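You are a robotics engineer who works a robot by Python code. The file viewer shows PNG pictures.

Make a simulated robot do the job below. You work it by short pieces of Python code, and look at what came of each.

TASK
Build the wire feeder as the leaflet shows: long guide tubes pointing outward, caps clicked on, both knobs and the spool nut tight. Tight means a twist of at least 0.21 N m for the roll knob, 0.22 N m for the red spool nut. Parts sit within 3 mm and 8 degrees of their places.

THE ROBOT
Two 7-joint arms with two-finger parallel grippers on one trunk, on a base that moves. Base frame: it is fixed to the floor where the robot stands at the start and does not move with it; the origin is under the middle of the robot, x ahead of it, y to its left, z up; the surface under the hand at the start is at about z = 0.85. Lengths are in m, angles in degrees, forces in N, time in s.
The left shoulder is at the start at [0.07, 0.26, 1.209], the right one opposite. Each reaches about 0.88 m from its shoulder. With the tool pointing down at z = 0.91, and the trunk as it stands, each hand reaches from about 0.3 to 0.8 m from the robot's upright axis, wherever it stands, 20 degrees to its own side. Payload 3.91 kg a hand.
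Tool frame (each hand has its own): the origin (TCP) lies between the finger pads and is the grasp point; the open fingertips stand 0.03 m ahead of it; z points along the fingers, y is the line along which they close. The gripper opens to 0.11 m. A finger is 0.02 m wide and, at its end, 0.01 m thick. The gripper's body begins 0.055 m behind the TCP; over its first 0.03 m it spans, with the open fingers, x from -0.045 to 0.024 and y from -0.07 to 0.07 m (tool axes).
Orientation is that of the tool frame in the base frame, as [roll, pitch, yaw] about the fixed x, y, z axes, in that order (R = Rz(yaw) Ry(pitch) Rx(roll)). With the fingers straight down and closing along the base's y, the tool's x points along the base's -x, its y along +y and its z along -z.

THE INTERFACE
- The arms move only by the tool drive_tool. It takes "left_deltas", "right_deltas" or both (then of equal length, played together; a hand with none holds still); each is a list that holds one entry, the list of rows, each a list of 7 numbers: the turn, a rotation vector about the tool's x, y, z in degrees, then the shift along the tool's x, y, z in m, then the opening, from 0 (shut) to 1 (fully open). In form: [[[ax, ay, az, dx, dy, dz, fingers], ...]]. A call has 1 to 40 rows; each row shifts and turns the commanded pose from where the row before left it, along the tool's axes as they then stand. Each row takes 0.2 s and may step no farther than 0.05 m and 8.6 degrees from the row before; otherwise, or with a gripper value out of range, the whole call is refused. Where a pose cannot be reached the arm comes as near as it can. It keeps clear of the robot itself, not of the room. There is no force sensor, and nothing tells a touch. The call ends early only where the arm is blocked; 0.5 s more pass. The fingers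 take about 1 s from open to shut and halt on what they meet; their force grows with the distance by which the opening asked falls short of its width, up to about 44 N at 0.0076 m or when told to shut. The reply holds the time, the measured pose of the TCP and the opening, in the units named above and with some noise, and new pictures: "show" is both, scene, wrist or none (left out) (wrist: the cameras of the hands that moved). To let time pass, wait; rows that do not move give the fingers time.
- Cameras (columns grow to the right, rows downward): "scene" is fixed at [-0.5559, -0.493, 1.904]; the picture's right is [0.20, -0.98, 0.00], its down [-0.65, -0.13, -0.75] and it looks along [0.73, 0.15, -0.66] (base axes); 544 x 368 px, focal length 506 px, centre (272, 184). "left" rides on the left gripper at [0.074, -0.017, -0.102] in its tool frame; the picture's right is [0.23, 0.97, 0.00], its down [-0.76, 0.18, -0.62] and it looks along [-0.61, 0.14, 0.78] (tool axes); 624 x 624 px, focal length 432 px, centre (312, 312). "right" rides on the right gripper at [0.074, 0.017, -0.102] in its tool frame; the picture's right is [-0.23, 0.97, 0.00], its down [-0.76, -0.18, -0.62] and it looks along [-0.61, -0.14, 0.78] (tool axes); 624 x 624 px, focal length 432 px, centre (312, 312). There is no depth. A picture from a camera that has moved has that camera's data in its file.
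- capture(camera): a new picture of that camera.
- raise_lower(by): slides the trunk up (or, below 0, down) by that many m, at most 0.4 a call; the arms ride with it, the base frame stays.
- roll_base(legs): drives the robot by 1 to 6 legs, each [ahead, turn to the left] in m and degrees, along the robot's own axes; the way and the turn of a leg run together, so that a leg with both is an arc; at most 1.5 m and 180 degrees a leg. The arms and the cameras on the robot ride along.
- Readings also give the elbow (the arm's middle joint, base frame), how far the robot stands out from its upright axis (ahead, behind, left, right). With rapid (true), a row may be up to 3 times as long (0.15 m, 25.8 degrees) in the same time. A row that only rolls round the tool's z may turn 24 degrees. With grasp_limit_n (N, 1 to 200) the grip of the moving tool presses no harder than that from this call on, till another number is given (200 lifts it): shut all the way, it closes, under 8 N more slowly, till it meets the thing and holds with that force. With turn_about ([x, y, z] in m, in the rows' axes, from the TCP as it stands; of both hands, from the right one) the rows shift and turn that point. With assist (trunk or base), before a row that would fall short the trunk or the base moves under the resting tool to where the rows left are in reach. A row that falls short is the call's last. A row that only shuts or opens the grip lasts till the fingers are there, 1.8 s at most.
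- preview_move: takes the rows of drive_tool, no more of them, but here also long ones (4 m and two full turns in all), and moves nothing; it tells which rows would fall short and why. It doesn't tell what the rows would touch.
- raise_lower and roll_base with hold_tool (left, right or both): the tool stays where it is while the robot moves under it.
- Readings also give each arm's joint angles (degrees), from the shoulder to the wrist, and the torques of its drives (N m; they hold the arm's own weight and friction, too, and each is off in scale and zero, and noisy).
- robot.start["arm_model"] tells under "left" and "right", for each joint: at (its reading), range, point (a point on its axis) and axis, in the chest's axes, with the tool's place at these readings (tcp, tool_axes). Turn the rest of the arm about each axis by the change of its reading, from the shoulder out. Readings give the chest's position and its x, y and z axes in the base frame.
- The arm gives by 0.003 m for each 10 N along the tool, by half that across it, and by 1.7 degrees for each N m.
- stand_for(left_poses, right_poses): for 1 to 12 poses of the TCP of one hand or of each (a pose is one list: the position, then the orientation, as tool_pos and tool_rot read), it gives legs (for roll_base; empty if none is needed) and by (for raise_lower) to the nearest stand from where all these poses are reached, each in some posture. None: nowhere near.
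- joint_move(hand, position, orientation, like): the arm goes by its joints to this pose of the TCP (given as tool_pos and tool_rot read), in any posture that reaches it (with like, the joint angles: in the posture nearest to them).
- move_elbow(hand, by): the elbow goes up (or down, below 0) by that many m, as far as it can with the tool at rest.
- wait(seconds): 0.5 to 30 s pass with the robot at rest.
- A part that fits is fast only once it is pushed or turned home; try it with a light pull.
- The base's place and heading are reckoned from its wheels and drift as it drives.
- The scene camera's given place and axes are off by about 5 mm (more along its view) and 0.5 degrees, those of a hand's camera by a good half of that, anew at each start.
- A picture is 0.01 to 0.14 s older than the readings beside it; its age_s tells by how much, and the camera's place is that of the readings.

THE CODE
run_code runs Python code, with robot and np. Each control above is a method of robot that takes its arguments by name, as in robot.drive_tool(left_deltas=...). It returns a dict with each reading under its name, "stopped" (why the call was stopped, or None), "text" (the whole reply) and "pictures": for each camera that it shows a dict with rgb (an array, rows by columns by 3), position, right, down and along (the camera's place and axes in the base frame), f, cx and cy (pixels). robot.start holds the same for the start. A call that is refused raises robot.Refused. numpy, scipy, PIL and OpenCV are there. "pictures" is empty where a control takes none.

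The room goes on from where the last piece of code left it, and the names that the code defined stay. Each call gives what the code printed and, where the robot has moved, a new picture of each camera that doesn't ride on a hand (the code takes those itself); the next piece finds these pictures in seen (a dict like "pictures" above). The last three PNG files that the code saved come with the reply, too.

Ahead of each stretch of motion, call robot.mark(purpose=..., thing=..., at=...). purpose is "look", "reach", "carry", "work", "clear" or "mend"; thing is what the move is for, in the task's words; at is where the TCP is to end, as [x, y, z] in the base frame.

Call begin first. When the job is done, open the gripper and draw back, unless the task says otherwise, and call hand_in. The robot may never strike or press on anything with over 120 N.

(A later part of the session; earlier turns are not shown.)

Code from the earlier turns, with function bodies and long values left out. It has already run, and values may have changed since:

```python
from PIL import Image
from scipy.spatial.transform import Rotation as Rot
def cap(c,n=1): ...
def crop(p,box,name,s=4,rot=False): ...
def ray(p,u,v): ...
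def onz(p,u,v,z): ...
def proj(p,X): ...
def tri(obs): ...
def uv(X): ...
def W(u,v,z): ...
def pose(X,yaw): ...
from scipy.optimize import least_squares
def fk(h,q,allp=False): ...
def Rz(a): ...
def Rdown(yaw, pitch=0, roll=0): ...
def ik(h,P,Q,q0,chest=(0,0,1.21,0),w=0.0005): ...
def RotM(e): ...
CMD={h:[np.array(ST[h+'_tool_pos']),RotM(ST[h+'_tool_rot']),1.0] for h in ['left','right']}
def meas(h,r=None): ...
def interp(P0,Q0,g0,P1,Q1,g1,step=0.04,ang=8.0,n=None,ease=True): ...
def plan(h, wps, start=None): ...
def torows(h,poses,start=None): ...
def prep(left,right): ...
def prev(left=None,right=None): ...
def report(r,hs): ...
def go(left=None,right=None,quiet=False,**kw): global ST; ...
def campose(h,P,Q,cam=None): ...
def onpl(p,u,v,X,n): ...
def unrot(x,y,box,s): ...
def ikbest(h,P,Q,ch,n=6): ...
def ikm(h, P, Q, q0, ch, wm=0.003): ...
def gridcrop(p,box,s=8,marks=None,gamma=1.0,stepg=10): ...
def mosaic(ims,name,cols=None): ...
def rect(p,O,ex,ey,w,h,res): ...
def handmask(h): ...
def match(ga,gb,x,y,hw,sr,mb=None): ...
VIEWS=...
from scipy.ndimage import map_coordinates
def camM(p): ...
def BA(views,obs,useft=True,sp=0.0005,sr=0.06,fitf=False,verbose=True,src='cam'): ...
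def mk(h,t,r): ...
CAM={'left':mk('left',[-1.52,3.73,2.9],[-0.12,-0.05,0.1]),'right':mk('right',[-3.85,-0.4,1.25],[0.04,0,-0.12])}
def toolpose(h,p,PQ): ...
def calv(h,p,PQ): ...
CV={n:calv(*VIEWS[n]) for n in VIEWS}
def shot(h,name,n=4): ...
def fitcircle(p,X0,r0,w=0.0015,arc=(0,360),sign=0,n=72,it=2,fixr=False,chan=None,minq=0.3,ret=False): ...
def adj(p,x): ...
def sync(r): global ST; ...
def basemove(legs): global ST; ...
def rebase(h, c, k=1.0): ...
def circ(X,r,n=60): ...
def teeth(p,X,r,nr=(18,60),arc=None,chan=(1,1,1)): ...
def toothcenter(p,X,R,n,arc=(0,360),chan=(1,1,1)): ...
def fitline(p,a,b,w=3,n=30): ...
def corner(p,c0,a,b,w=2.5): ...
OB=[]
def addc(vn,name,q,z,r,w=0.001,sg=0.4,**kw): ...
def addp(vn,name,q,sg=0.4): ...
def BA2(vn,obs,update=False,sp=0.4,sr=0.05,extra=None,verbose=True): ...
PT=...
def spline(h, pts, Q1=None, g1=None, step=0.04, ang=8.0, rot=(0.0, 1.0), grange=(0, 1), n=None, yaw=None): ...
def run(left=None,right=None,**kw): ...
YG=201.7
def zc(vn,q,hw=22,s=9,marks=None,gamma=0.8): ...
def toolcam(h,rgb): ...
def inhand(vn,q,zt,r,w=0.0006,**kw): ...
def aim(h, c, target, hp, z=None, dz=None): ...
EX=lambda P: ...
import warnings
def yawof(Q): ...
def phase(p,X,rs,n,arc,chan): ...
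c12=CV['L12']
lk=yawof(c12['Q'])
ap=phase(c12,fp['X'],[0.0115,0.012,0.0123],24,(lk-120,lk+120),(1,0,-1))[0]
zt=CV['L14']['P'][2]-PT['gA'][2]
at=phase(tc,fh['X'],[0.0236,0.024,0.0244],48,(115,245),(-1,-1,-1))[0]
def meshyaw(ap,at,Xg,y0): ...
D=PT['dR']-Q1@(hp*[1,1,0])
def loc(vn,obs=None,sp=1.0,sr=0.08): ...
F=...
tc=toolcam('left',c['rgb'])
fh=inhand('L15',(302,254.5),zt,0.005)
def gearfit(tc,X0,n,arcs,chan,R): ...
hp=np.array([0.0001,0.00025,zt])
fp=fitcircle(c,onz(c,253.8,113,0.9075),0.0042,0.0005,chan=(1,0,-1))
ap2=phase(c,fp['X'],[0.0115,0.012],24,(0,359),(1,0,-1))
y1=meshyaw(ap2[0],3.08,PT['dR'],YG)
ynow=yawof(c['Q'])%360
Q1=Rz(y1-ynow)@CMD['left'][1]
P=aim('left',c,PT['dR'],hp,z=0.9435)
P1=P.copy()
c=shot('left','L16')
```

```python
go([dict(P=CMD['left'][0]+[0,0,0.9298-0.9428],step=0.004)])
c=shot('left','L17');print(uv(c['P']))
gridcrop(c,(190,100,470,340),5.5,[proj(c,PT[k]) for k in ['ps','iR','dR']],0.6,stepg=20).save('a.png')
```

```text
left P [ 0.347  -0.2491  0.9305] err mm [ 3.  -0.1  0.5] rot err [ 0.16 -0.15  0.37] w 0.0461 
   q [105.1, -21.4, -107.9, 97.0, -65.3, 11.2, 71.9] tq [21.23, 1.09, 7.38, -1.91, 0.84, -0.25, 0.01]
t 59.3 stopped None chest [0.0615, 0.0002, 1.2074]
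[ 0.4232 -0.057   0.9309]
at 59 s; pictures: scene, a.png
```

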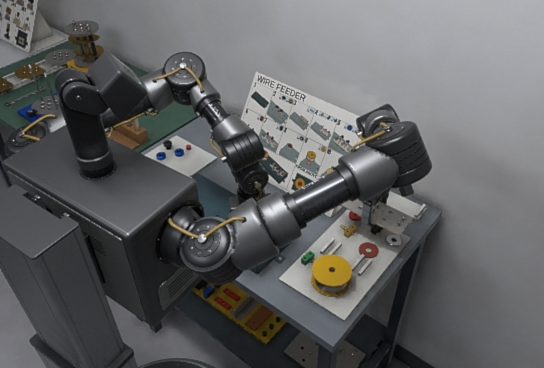

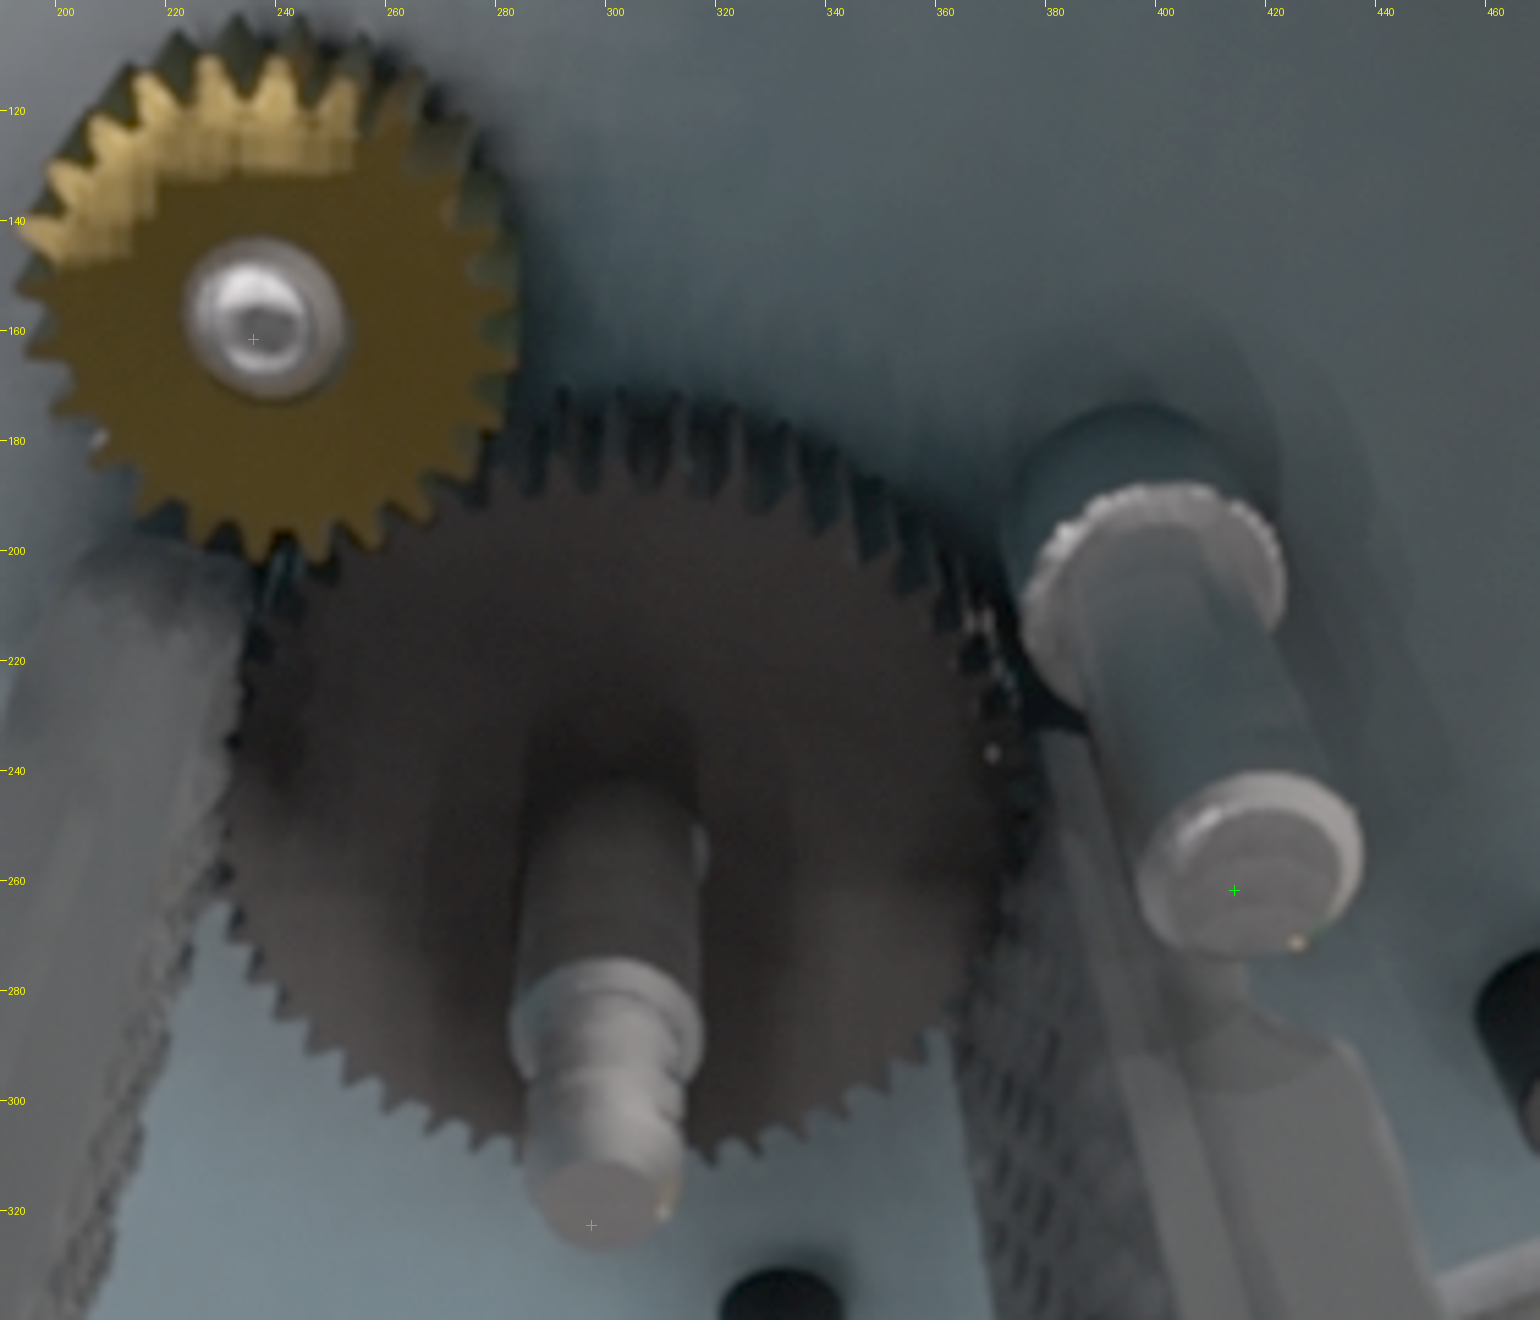

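```python
robot.mark(purpose='clear',thing='a black gear',at=(CMD['left'][0]+[0,0,0.06]).tolist())
go([dict(g=0.51,n=1)],quiet=True)
shot('left','L18')
f=addc('L3','gB',(372,326.5),0.867,0.005,0.0008);G_=f['X'];PT['gB']=G_
rebase('left',CV['L18'])
robot.mark(purpose='reach',thing='the second black gear',at=[G_[0],G_[1],0.8885])
P=CMD['left'][0]
run(spline('left',[[P[0],P[1],1.05],W(0.47,0.2,1.04),[G_[0],G_[1],1.01],[G_[0],G_[1],0.92]],Rdown(YG-0.3),g1=0.6,grange=(0.3,0.8)))
c=shot('left','L19')
mosaic([gridcrop(CV['L18'],(180,100,470,340),3,None,0.6,stepg=20),gridcrop(c,(0,0,624,430),1.7,[proj(c,G_)],0.7,stepg=50)],'a.png')
```

```text
L3 gB [0.4537 0.4371 0.867 ] d 10.49 mad 0.12 54
18 rows: every row is in reach
left P [0.6076 0.1732 0.9187] err mm [ 1.8  0.3 -1.3] rot err [0.19 0.07 0.  ] w 0.0654 
   q [110.1, 52.3, -126.6, 119.3, -66.5, 1.0, 17.2] tq [22.0, -3.12, 5.83, 0.24, -0.11, 0.01, -0.06]
t 64.0 stopped None chest [0.0608, -0.0002, 1.211]
at 64 s; pictures: scene
```

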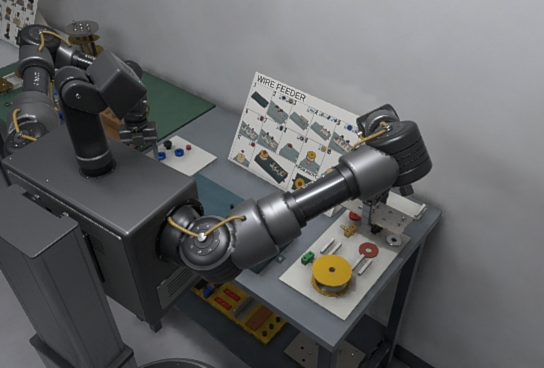

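```python
mosaic([gridcrop(CV['L18'],(180,100,470,340),3,None,0.6,stepg=20),gridcrop(c,(0,0,624,430),1.7,[proj(c,G_)],0.7,stepg=50)],'d.png')
```

```text
at 64 s; pictures: none, as the robot has not moved
```

```python
import os
print(os.getcwd(),[(f,os.path.getsize(f),Image.open(f).size) for f in os.listdir('.') if f.endswith('.png')][-12:])
gridcrop(c,(0,0,624,430),2.2,[proj(c,G_)],0.7,stepg=50).save('b.png')
gridcrop(CV['L18'],(180,100,470,340),4,None,0.6,stepg=20).save('c.png')
```

```text
/workdir/runs/start0 [('a.png', 850050, (2120, 731)), ('c.png', 455047, (990, 990)), ('scene.png', 1218606, (1632, 1104)), ('d.png', 850050, (2120, 731)), ('left.png', 986820, (1248, 1248)), ('b.png', 157873, (1360, 340)), ('right.png', 1257667, (1248, 1248))]
at 64 s; pictures: b.png, c.png
```

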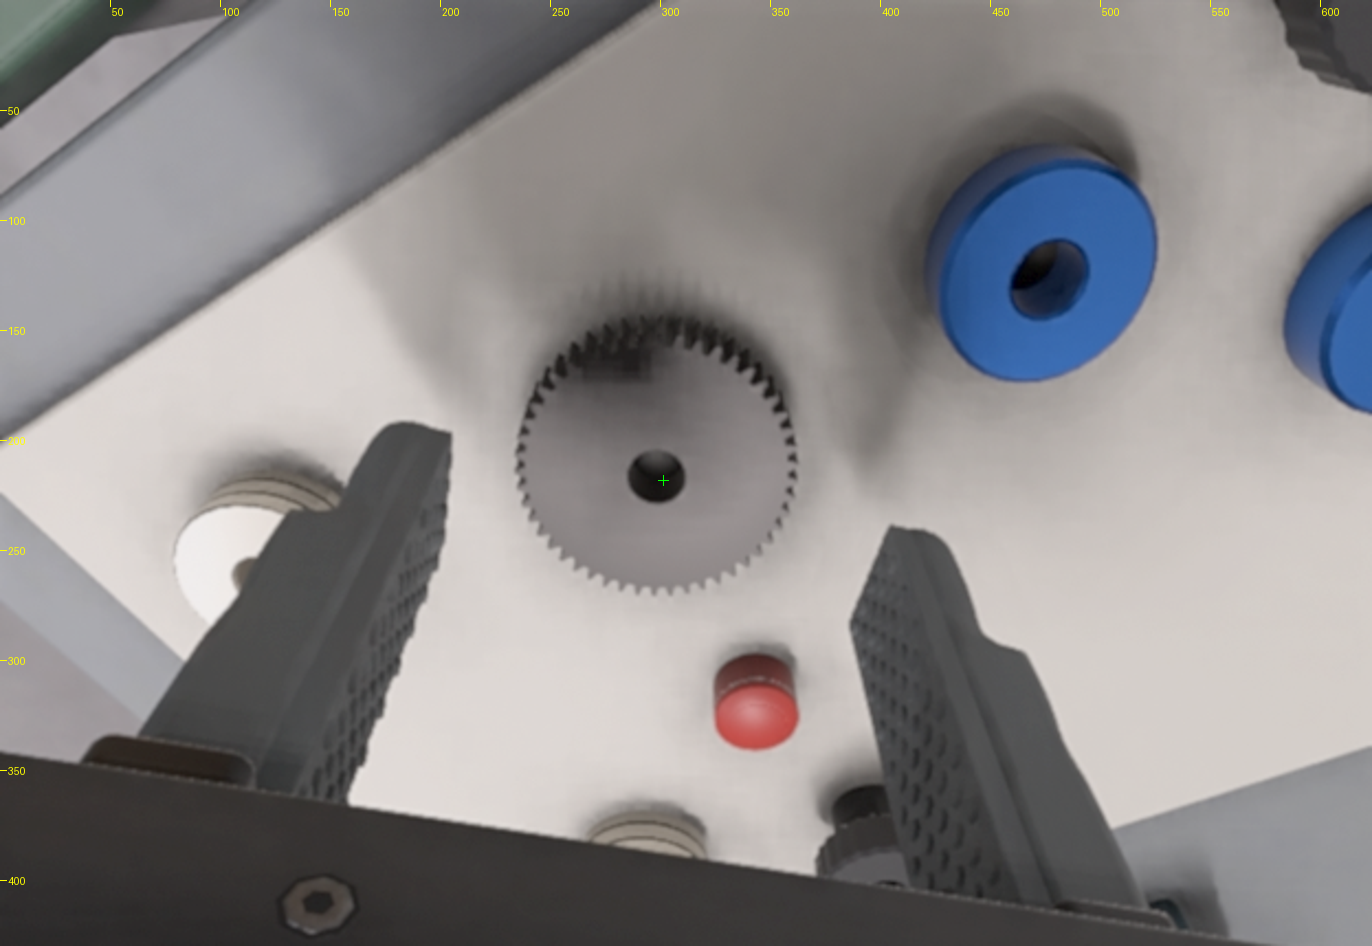

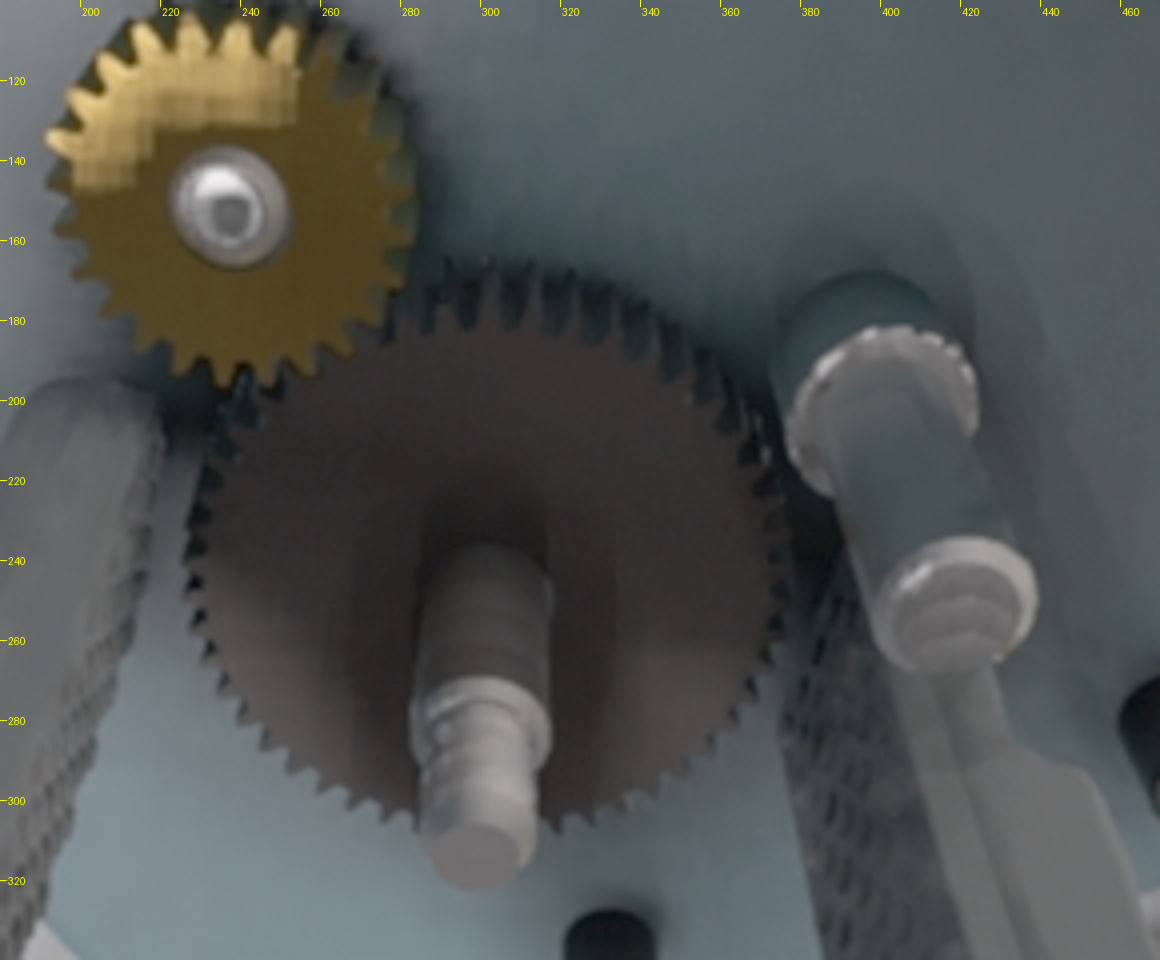

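```python
f=addc('L19','gB',(298.6,216.3),0.867,0.005,0.0006,sg=0.25);G_=f['X']
addc('L19','bB',(477,127),0.8695,0.0053,0.0007,sg=0.4);addc('L3','bB',(288.7,317),0.8695,0.0053,0.0008,sg=0.6)
rebase('left',c)
go([dict(P=[G_[0],G_[1],0.8885],g=0.56,step=0.014)],quiet=True)
go([dict(g=0.0,n=1)])
c=shot('left','L20');print(uv(c['P']))
zt=c['P'][2]-0.867
fh=inhand('L20',(302,255),zt,0.005);tc=toolcam('left',c['rgb'])
gf=gearfit(tc,fh['X'],48,[(112,248)],(-1,-1,-1),np.arange(0.022,0.0255,0.0003));print(gf)
c18=CV['L18'];fp=fitcircle(c18,onz(c18,237.5,152,0.9075),0.0042,0.0005,chan=(1,0,-1))
ap=phase(c18,fp['X'],[0.0115,0.012],24,(0,359),(1,0,-1));print(ap)
gridcrop(c,(170,130,440,350),4,[fh['E']],0.7,stepg=20).save('a.png')
```

```text
L19 gB [0.4529 0.4382 0.867 ] d 9.97 mad 0.03 72
L19 bB [0.5206 0.4403 0.8695] d 11.67 mad 0.03 72
L3 bB [0.5206 0.4406 0.8695] d 9.94 mad 0.09 62
left P [0.6031 0.1738 0.8887] err mm [-2.5 -0.5  0.2] rot err [-0.04  0.09  0.  ] w 0.0461 
   q [103.5, 53.1, -124.1, 117.9, -65.6, -3.3, 15.7] tq [20.67, -2.32, 6.32, 0.31, 0.09, 0.02, -0.05]
t 66.4 stopped None chest [0.0606, -0.0007, 1.2125]
[0.4515 0.4369 0.8892]
in hand [ 0.86  0.21 22.24] d 10.17 mad 0.04 59
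(array([1.1684, 0.5267]), np.float64(4.985466908980319))
(np.float64(10.33534463916908), 24, np.float64(10994.90857403609))
at 66 s; pictures: scene, a.png
```

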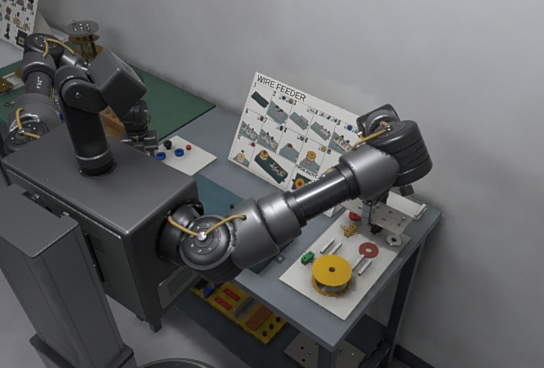

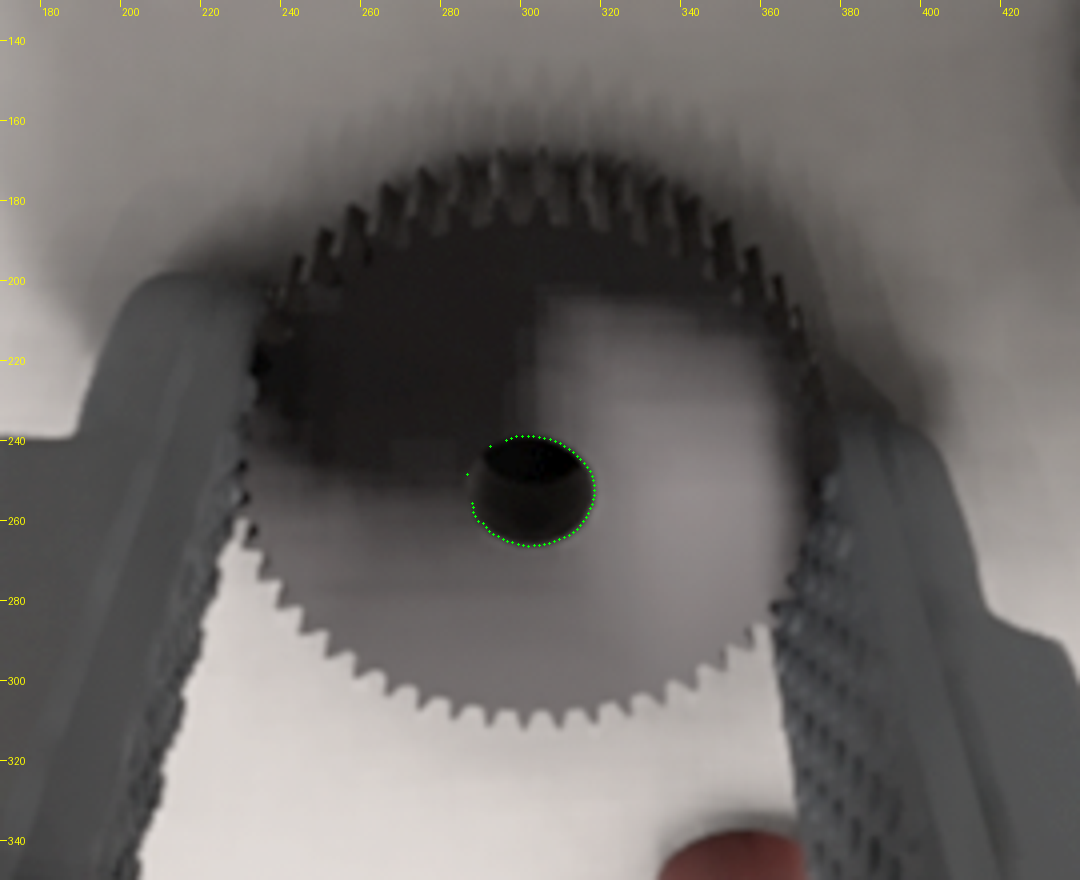

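```python
for k in ['pFL','pNL']:
    o=[o for o in OB if o[0]=='L7' and o[1]==k][0];PT[k]=onz(CV['L7'],o[2],o[3],0.9085);print(k,uv(PT[k]))
hp=np.array([0.0009,0.0003,zt]);at=gf[1]-0.1
y1=meshyaw(ap[0],at,PT['dL'],YG);print(y1)
rebase('left',c);Q1=Rdown(y1-0.2);D=PT['dL']-Q1@(hp*[1,1,0])
robot.mark(purpose='carry',thing='the second black gear',at=[D[0],D[1],0.93])
P=CMD['left'][0]
run(spline('left',[P+[0,0,0.12],W(0.49,0.2,1.04),[D[0],D[1],1.04],[D[0],D[1],0.981]],Q1))
c=shot('left','L21')
gridcrop(c,(60,0,560,400),3.2,[proj(c,PT[k]) for k in ['ps','dL','iL','iR','pFR','dR','pFL','pNL']],0.7,stepg=20).save('a.png')
```

```text
pFL [0.4664 0.0604 0.9085]
pNL [0.4081 0.0597 0.9085]
202.35000000000224
16 rows: every row is in reach
left P [ 0.3778 -0.1848  0.9795] err mm [-0.   0.2 -1.5] rot err [-0.   -0.    0.25] w 0.0461 
   q [110.6, -9.5, -104.7, 112.1, -65.6, 12.1, 76.7] tq [23.91, 2.88, 6.31, -1.32, -0.21, 0.12, -0.02]
t 70.2 stopped None chest [0.0605, -0.0006, 1.2106]
at 70 s; pictures: scene, a.png
```

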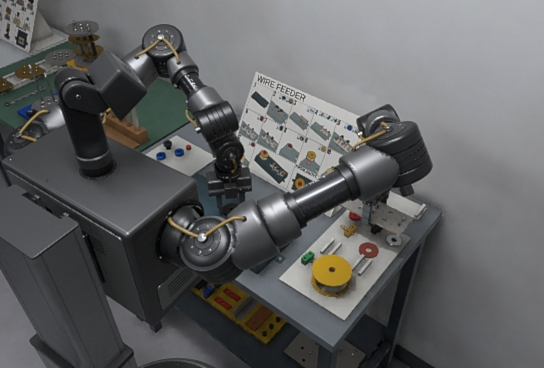

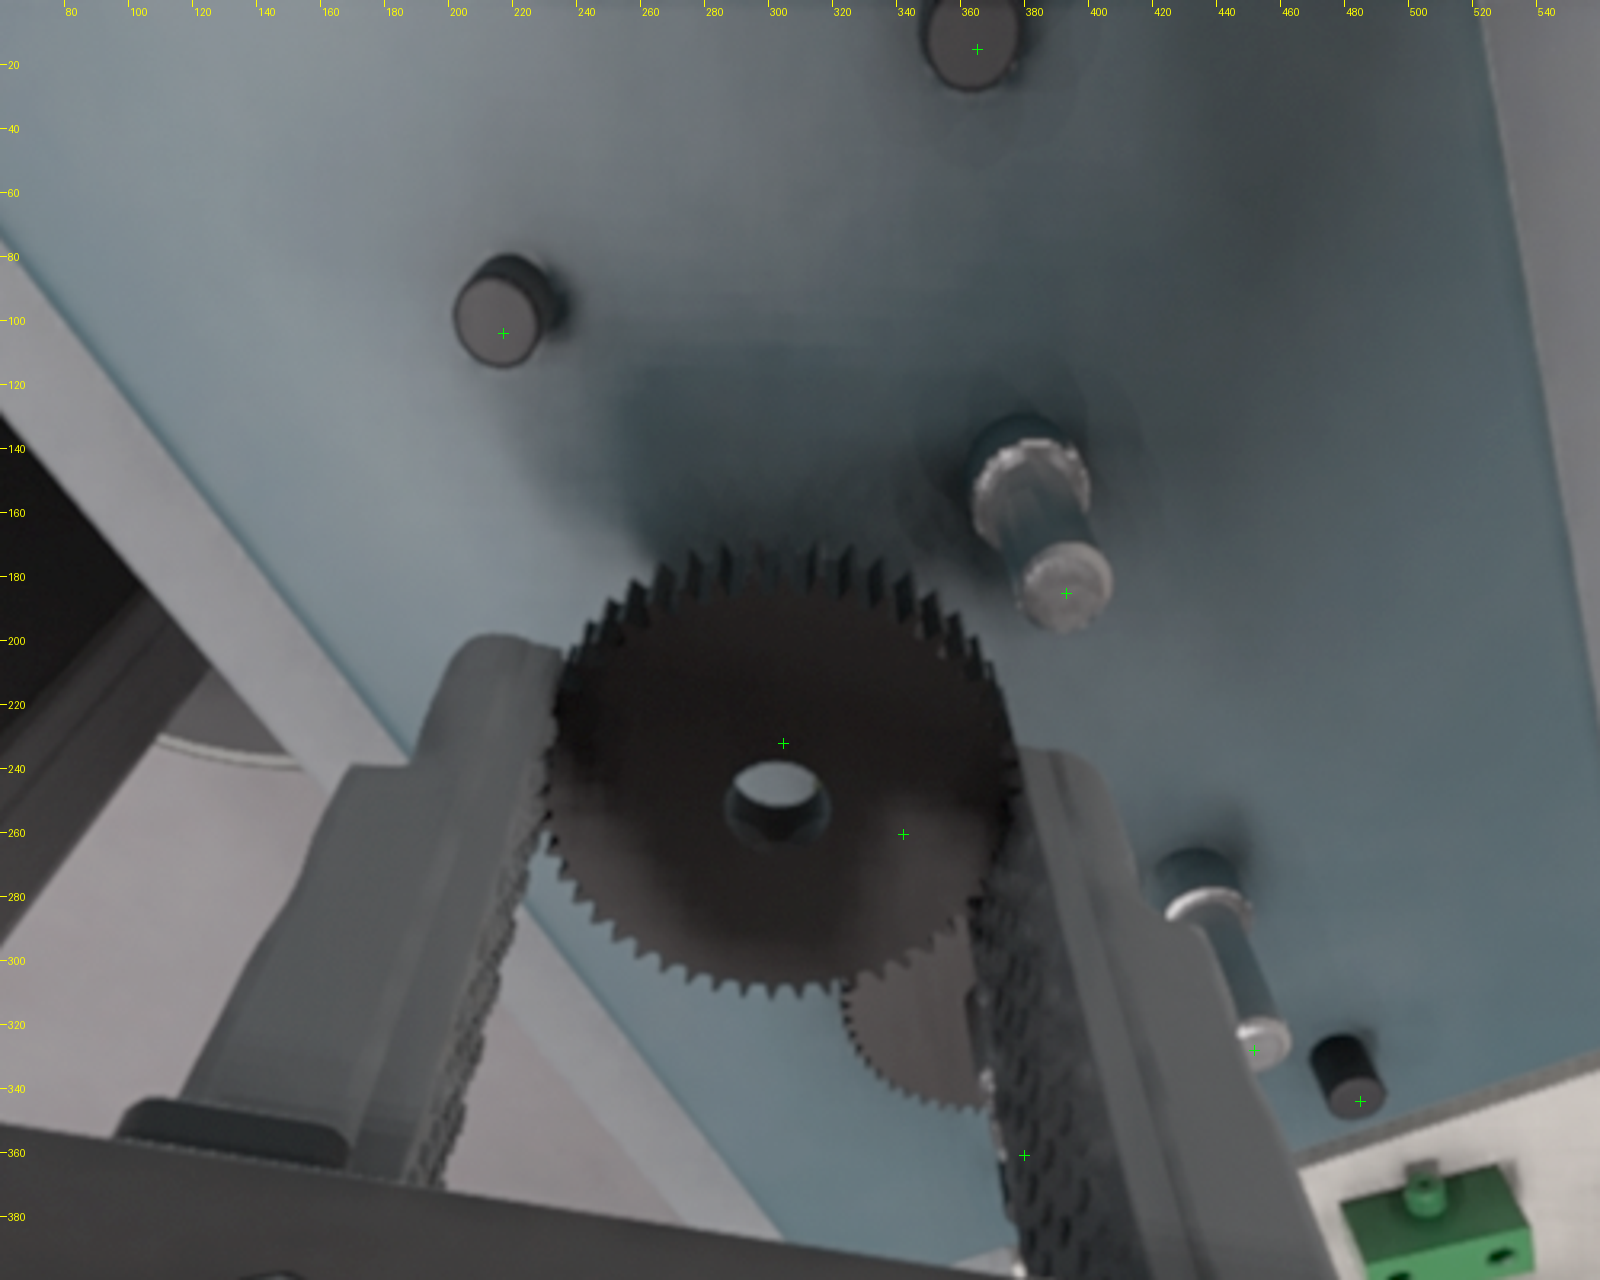

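```python
F=[addc('L21','pNL',(215.3,100.7),0.9085,0.005,0.0006,sg=0.3),addc('L21','pFL',(364,11.5),0.9085,0.005,0.0007,sg=0.4),addc('L21','iL',(392.5,184.3),0.9363,0.0036,0.0005,sg=0.6),addc('L21','iR',(453.5,327),0.9363,0.0036,0.0005,sg=0.7,sign=-1),addc('L21','pFR',(484.5,343),0.9085,0.005,0.0006,sg=0.3)]
mosaic([zc('L21',f['uv'],17,10,[f['E'],f['uv']]) for f in F],'b.png',5)
VL=['L2','L3','L4','L13','L19','L7','L8','L9','L10','L15','L21']
def EX(P):
    r=[(P['mFR'][2]-P['mNR'][2])/0.0003,(P['pin'][2]-P['gA'][2])/0.0004,(P['gB'][2]-P['gA'][2])/0.0004,(P['iL'][2]-P['iR'][2])/0.0002,(P['pFL'][2]-P['pFR'][2])/0.0002,(P['pNL'][2]-P['pFR'][2])/0.0002]
    return r
PT.update(BA2(VL,OB,update=True,extra=EX,sp=0.6))
```

```text
L21 pNL [0.4078 0.0609 0.9085] d 9.43 mad 0.08 62
L21 pFL [0.4662 0.0614 0.9085] d 9.02 mad 0.08 51
L21 iL [0.4549 0.0151 0.9363] d 8.0 mad 0.1 50
L21 iR [ 0.4572 -0.0577  0.9363] d 7.51 mad 0.1 41
L21 pFR [ 0.4685 -0.1031  0.9085] d 9.74 mad 0.05 68
cost 22.5 L [-1.15  3.45  3.17 -0.16 -0.19 -0.01] R [-3.89 -0.37  1.49  0.06  0.   -0.15] [-0.38 -0.07]
 sd [0.35 0.34 0.49 0.1  0.13 0.1  0.34 0.39 0.5  0.12 0.13 0.1 ]
  L2 [ 0.05  0.23 -0.03  0.01 -0.    0.01] rms 0.29 3
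  L3 [-0.14 -0.52 -0.11 -0.01  0.01 -0.  ] rms 0.11 8
  L4 [-0.31 -0.26  0.04 -0.    0.    0.  ] rms 0.04 4
  L13 [0.3  1.14 0.21 0.01 0.   0.  ] rms 0.11 3
  L19 [ 0.1  -0.24 -0.12 -0.   -0.   -0.  ] rms 0.03 2
  L7 [ 0.17 -0.15  0.44 -0.   -0.    0.  ] rms 0.3 5
  L8 [-0.05  0.42 -0.61  0.01 -0.    0.01] rms 0.21 5
  L9 [ 0.35  0.3  -0.13  0.    0.   -0.01] rms 0.15 5
  L10 [ 0.08 -0.04 -0.22  0.    0.    0.01] rms 0.11 4
  L15 [-0.7   0.07  0.87 -0.    0.01 -0.  ] rms 0.18 4
  L21 [ 0.03 -0.67 -0.17 -0.01 -0.   -0.  ] rms 1.14 5
   bA [0.5712 0.4086 0.869 ] sdz 1.15 maxres 0.06
   bB [0.5207 0.4403 0.87  ] sdz 0.92 maxres 0.24
   dL [0.4215 0.0148 0.9417] sdz 1.15 maxres 0.29
   gA [0.5348 0.3357 0.8665] sdz 0.8 maxres 0.58
   gB [0.453  0.4378 0.8665] sdz 0.82 maxres 0.17
   iL [0.4552 0.015  0.9369] sdz 1.11 maxres 0.72
   iR [ 0.4561 -0.057   0.937 ] sdz 1.12 maxres 3.59
   mFR [0.6399 0.2995 0.8557] sdz 0.84 maxres 0.11
   mNR [0.3415 0.2956 0.8556] sdz 0.86 maxres 0.24
   pFL [0.4665 0.0608 0.9096] sdz 1.28 maxres 0.13
   pFR [ 0.4688 -0.1025  0.9096] sdz 1.28 maxres 0.25
   pNL [0.4086 0.0603 0.9097] sdz 1.29 maxres 0.26
   pin [0.6125 0.3383 0.8665] sdz 0.88 maxres 0.03
   ps [ 0.422  -0.0212  0.9091] sdz 1.49 maxres 0.47
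   rA [0.3973 0.3444 0.8699] sdz 0.93 maxres 0.22
at 70 s; pictures: b.png
```

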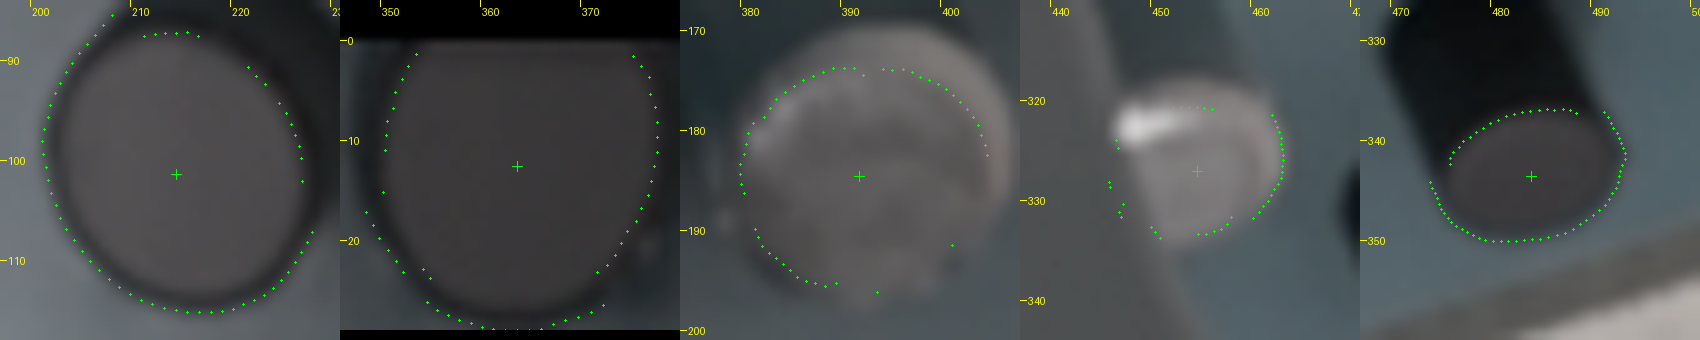

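```python
OB[:]=[o for o in OB if not(o[0]=='L21' and o[1]=='iR')]
PT['dR']=PT['dL']+PT['iR']-PT['iL']
c=loc('L21')
ynow=yawof(c['Q'])%360;print(y1,ynow)
Q1=Rz(y1-ynow)@CMD['left'][1]
P=aim('left',c,PT['dL'],hp,z=0.944)
P1=P.copy();P1[2]=CMD['left'][0][2]-0.002
go([dict(P=P1,Q=Q1,n=2),dict(P=P,step=0.006),dict(P=P+[0,0,-0.0135],step=0.004)])
c=shot('left','L22');print(uv(c['P']))
gridcrop(c,(190,130,470,370),5,[proj(c,PT[k]) for k in ['ps','iL','dL']],0.6,stepg=20).save('a.png')
```

```text
loc L21 [ 0.06 -0.69 -0.16 -0.01  0.    0.01] res [[0.0, 0.0], [0.0, -0.0], [-0.2, -0.2], [0.0, 0.0]]
202.35000000000224 202.3622951259858
offset mm (u,v,z of held point from target) [ 0.31  0.4  15.55]
left P [ 0.3778 -0.1843  0.9313] err mm [ 0.4  0.9 -0.7] rot err [ 0.04 -0.09  0.26] w 0.0461 
   q [104.9, -11.4, -109.1, 110.2, -64.6, 6.4, 75.6] tq [22.64, 0.75, 6.56, -1.71, 0.23, -0.08, 0.07]
t 73.2 stopped None chest [0.061, -0.0003, 1.2106]
[0.42   0.014  0.9313]
at 73 s; pictures: scene, a.png
```

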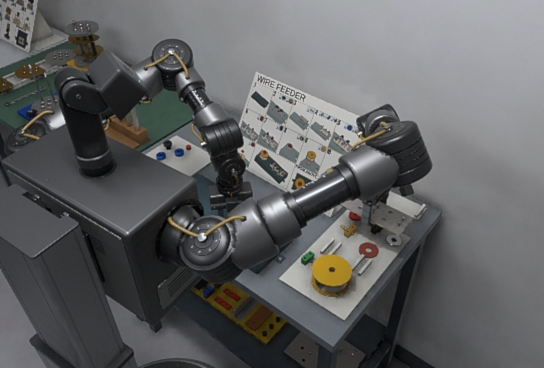

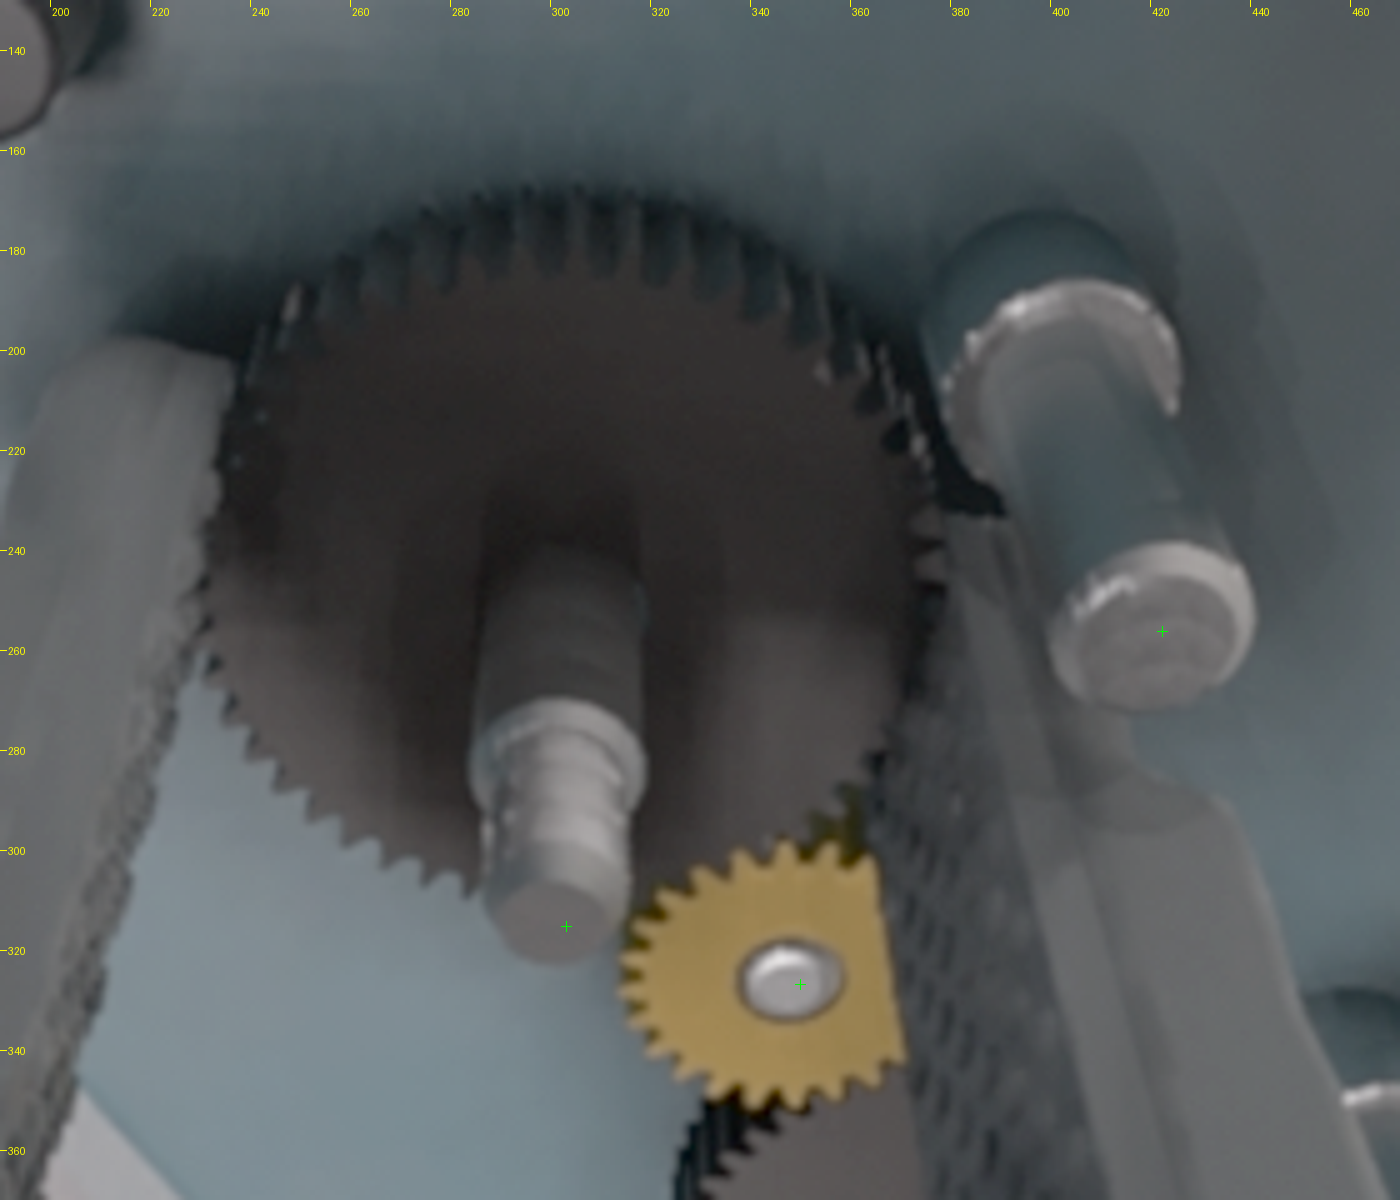

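```python
robot.mark(purpose='clear',thing='the second black gear',at=(CMD['left'][0]+[0,0,0.06]).tolist())
go([dict(g=0.51,n=1)],quiet=True)
shot('left','L23')
rebase('left',CV['L23'])
YB=62.72;Y180=YB+90
G_=PT['rA']
robot.mark(purpose='reach',thing='a grey roll',at=[G_[0],G_[1],0.89])
P=CMD['left'][0]
run(spline('left',[[P[0],P[1],1.06],W(0.41,0.2,1.04),[G_[0],G_[1],1.01],[G_[0],G_[1],0.925]],Rdown(Y180),g1=0.44,rot=(0.2,0.9),grange=(0.3,0.8)))
shot('left','L24')
c=shot('right','R8');tc=toolcam('right',c['rgb'])
HP={}
for n,q in dict(nR=(339.3,124.8),fR=(213.5,155.3),nL=(377.5,330.5),fL=(286,346.3)).items():
    HP[n]=inhand('R8',q,0.017,0.0061,0.0006)
mosaic([zc('R8',f['uv'],30,7,[f['E'],f['uv']]) for f in HP.values()],'a.png',4)
gridcrop(CV['L23'],(190,130,470,370),3,None,0.6,stepg=20).save('b.png')
gridcrop(CV['L24'],(0,0,624,430),2,[proj(CV['L24'],G_)],0.8,stepg=50).save('c.png')
```

```text
14 rows: every row is in reach
left P [0.513  0.1216 0.9275] err mm [0.6 4.  2.5] rot err [-0.22  0.    0.08] w 0.0493 
   q [105.5, 44.5, -117.4, 138.3, -70.8, -4.6, -4.2] tq [21.06, -1.81, 5.25, 1.0, -0.19, 0.05, 0.06]
t 77.1 stopped None chest [0.0601, 0.0003, 1.2086]
in hand [37.06 16.95 17.  ] d 11.5 mad 0.12 65
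in hand [ 36.94 -18.01  17.  ] d 11.81 mad 0.08 49
in hand [-35.63  16.77  17.  ] d 12.51 mad 0.04 69
in hand [-35.67 -17.35  17.  ] d 12.46 mad 0.05 68
at 77 s; pictures: scene, a.png, b.png, c.png
```

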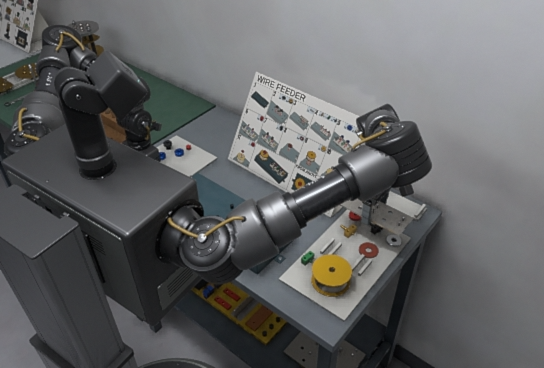

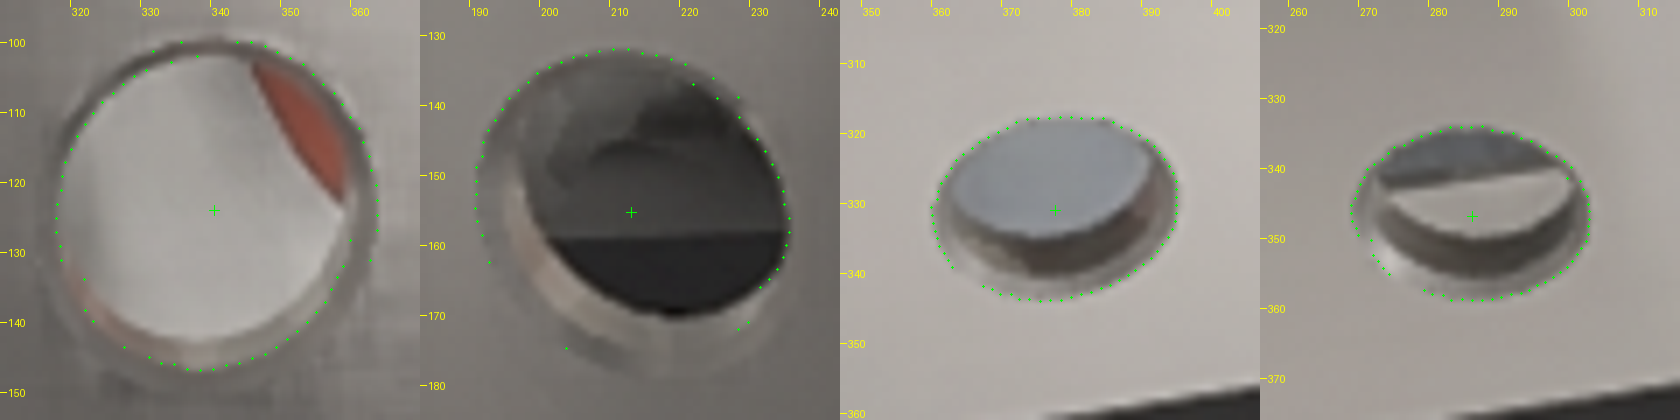

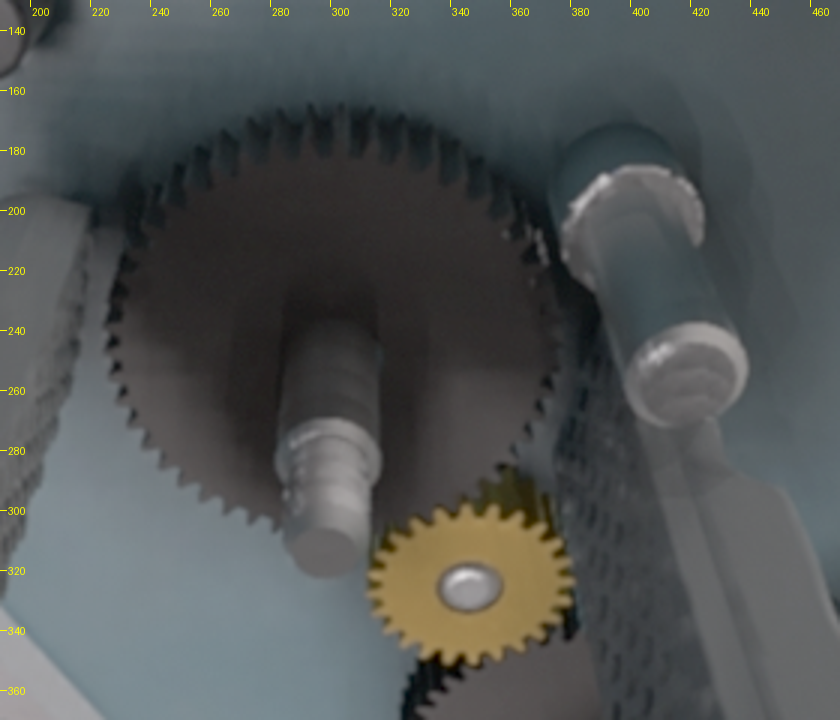

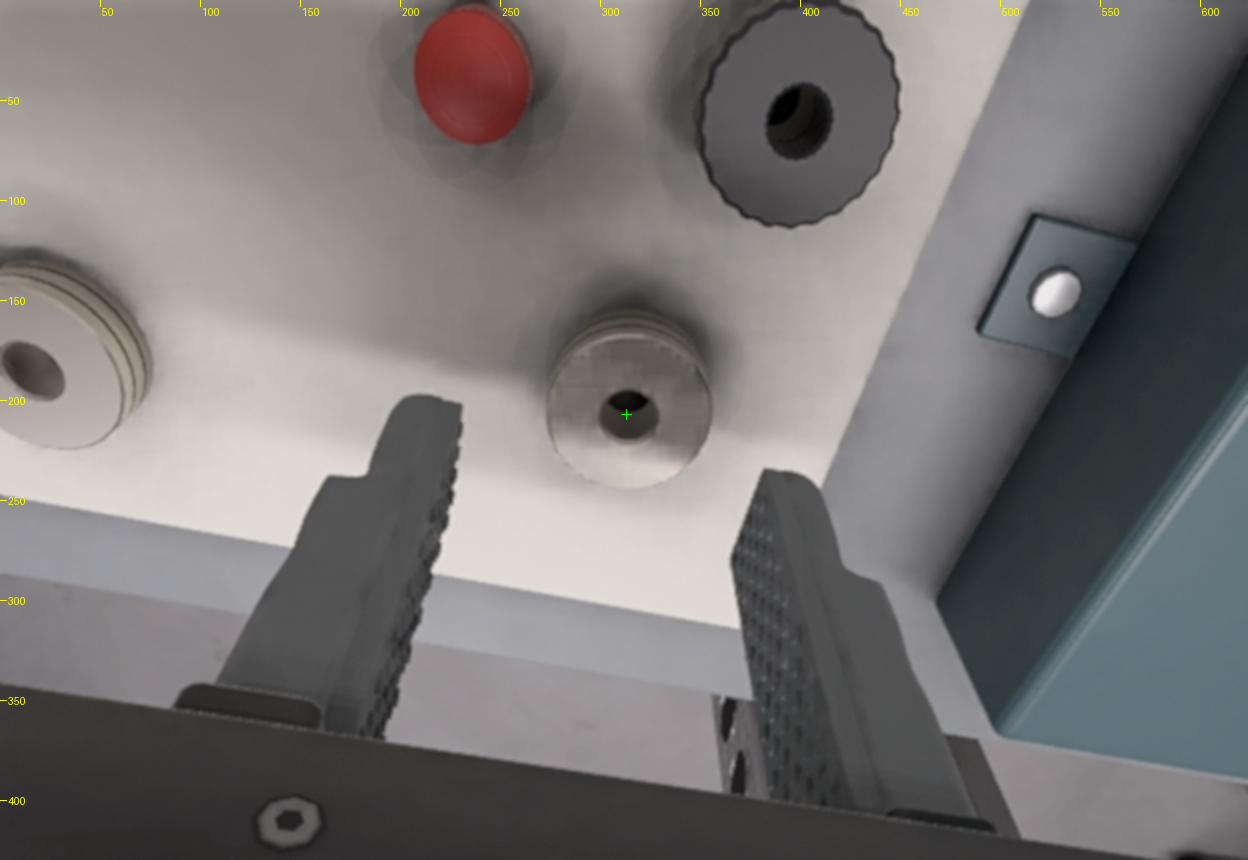

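```python
ims=[]
for vn in ['R6','R7']:
    HP={}
    for n,q in dict(nR=(339.3,124.8),fR=(213.5,155.5),nL=(377.6,330.8),fL=(286.2,346.5)).items():
        HP[n]=inhand(vn,q,0.016,0.00615,0.00035,it=1)
    ims+=[zc(vn,f['uv'],30,7,[f['E'],f['uv']]) for f in HP.values()]
mosaic(ims,'a.png',4)
```

```text
in hand [36.92 16.55 16.  ] d 12.52 mad 0.02 50
in hand [ 36.88 -17.48  16.  ] d 12.42 mad 0.03 39
in hand [-34.84  16.77  16.  ] d 12.33 mad 0.05 53
in hand [-34.85 -17.1   16.  ] d 12.35 mad 0.04 44
in hand [36.93 16.54 16.  ] d 12.48 mad 0.02 59
in hand [ 36.91 -17.52  16.  ] d 12.36 mad 0.04 45
in hand [-34.74  16.79  16.  ] d 12.42 mad 0.03 72
in hand [-34.76 -17.07  16.  ] d 12.38 mad 0.04 65
at 77 s; pictures: a.png
```

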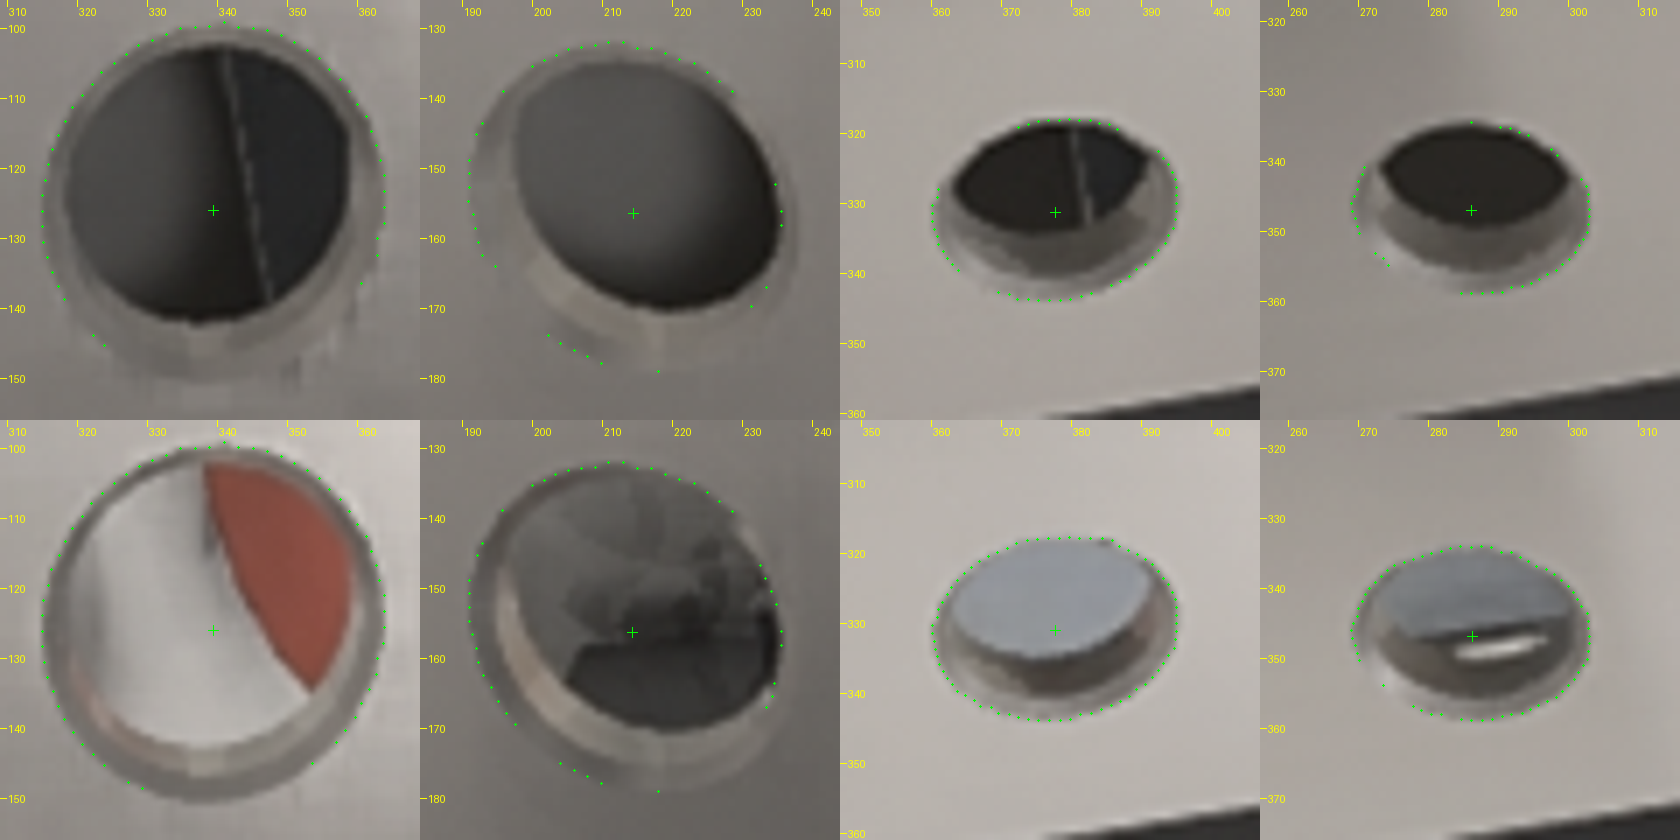

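```python
hpl=np.array([0.00092,-0.00031,0.01615])
CEN=(PT['dL']+PT['dR']+PT['iL']+PT['iR'])/4
c=CV['R8'];rebase('right',c);print(yawof(c['Q']),yawof(CMD['right'][1]))
Q1=Rdown(62.44);D=CEN-Q1@(hpl*[1,1,0])
robot.mark(purpose='carry',thing='the plate',at=[D[0],D[1],0.931])
run(None,spline('right',[W(0.53,-0.26,1.0),W(0.45,-0.1,1.005),[D[0],D[1],1.0],[D[0],D[1],0.969]],Q1))
c=shot('right','R9');print(uv(c['P']),yawof(c['Q']))
gridcrop(c,(0,0,624,420),2.8,[proj(c,circ(PT[k],0.003)) for k in ['dL','iL','iR','dR']],0.8,stepg=50).save('a.png')
```

```text
63.187428230311035 62.90000000000002
12 rows: every row is in reach
right P [ 0.3768 -0.2239  0.969 ] err mm [-0.9 -0.2  0. ] rot err [-0.04  0.13 -0.04] w 0.0755 
   q [112.0, 8.8, -112.1, 128.2, -62.5, 6.3, 121.5] tq [18.56, 2.12, 4.04, -1.11, -0.12, 0.35, 0.29]
t 80.0 stopped None chest [0.0599, 0.0003, 1.2091]
[ 0.4383 -0.0205  0.9696] 62.4903734371876
at 80 s; pictures: scene, a.png
```

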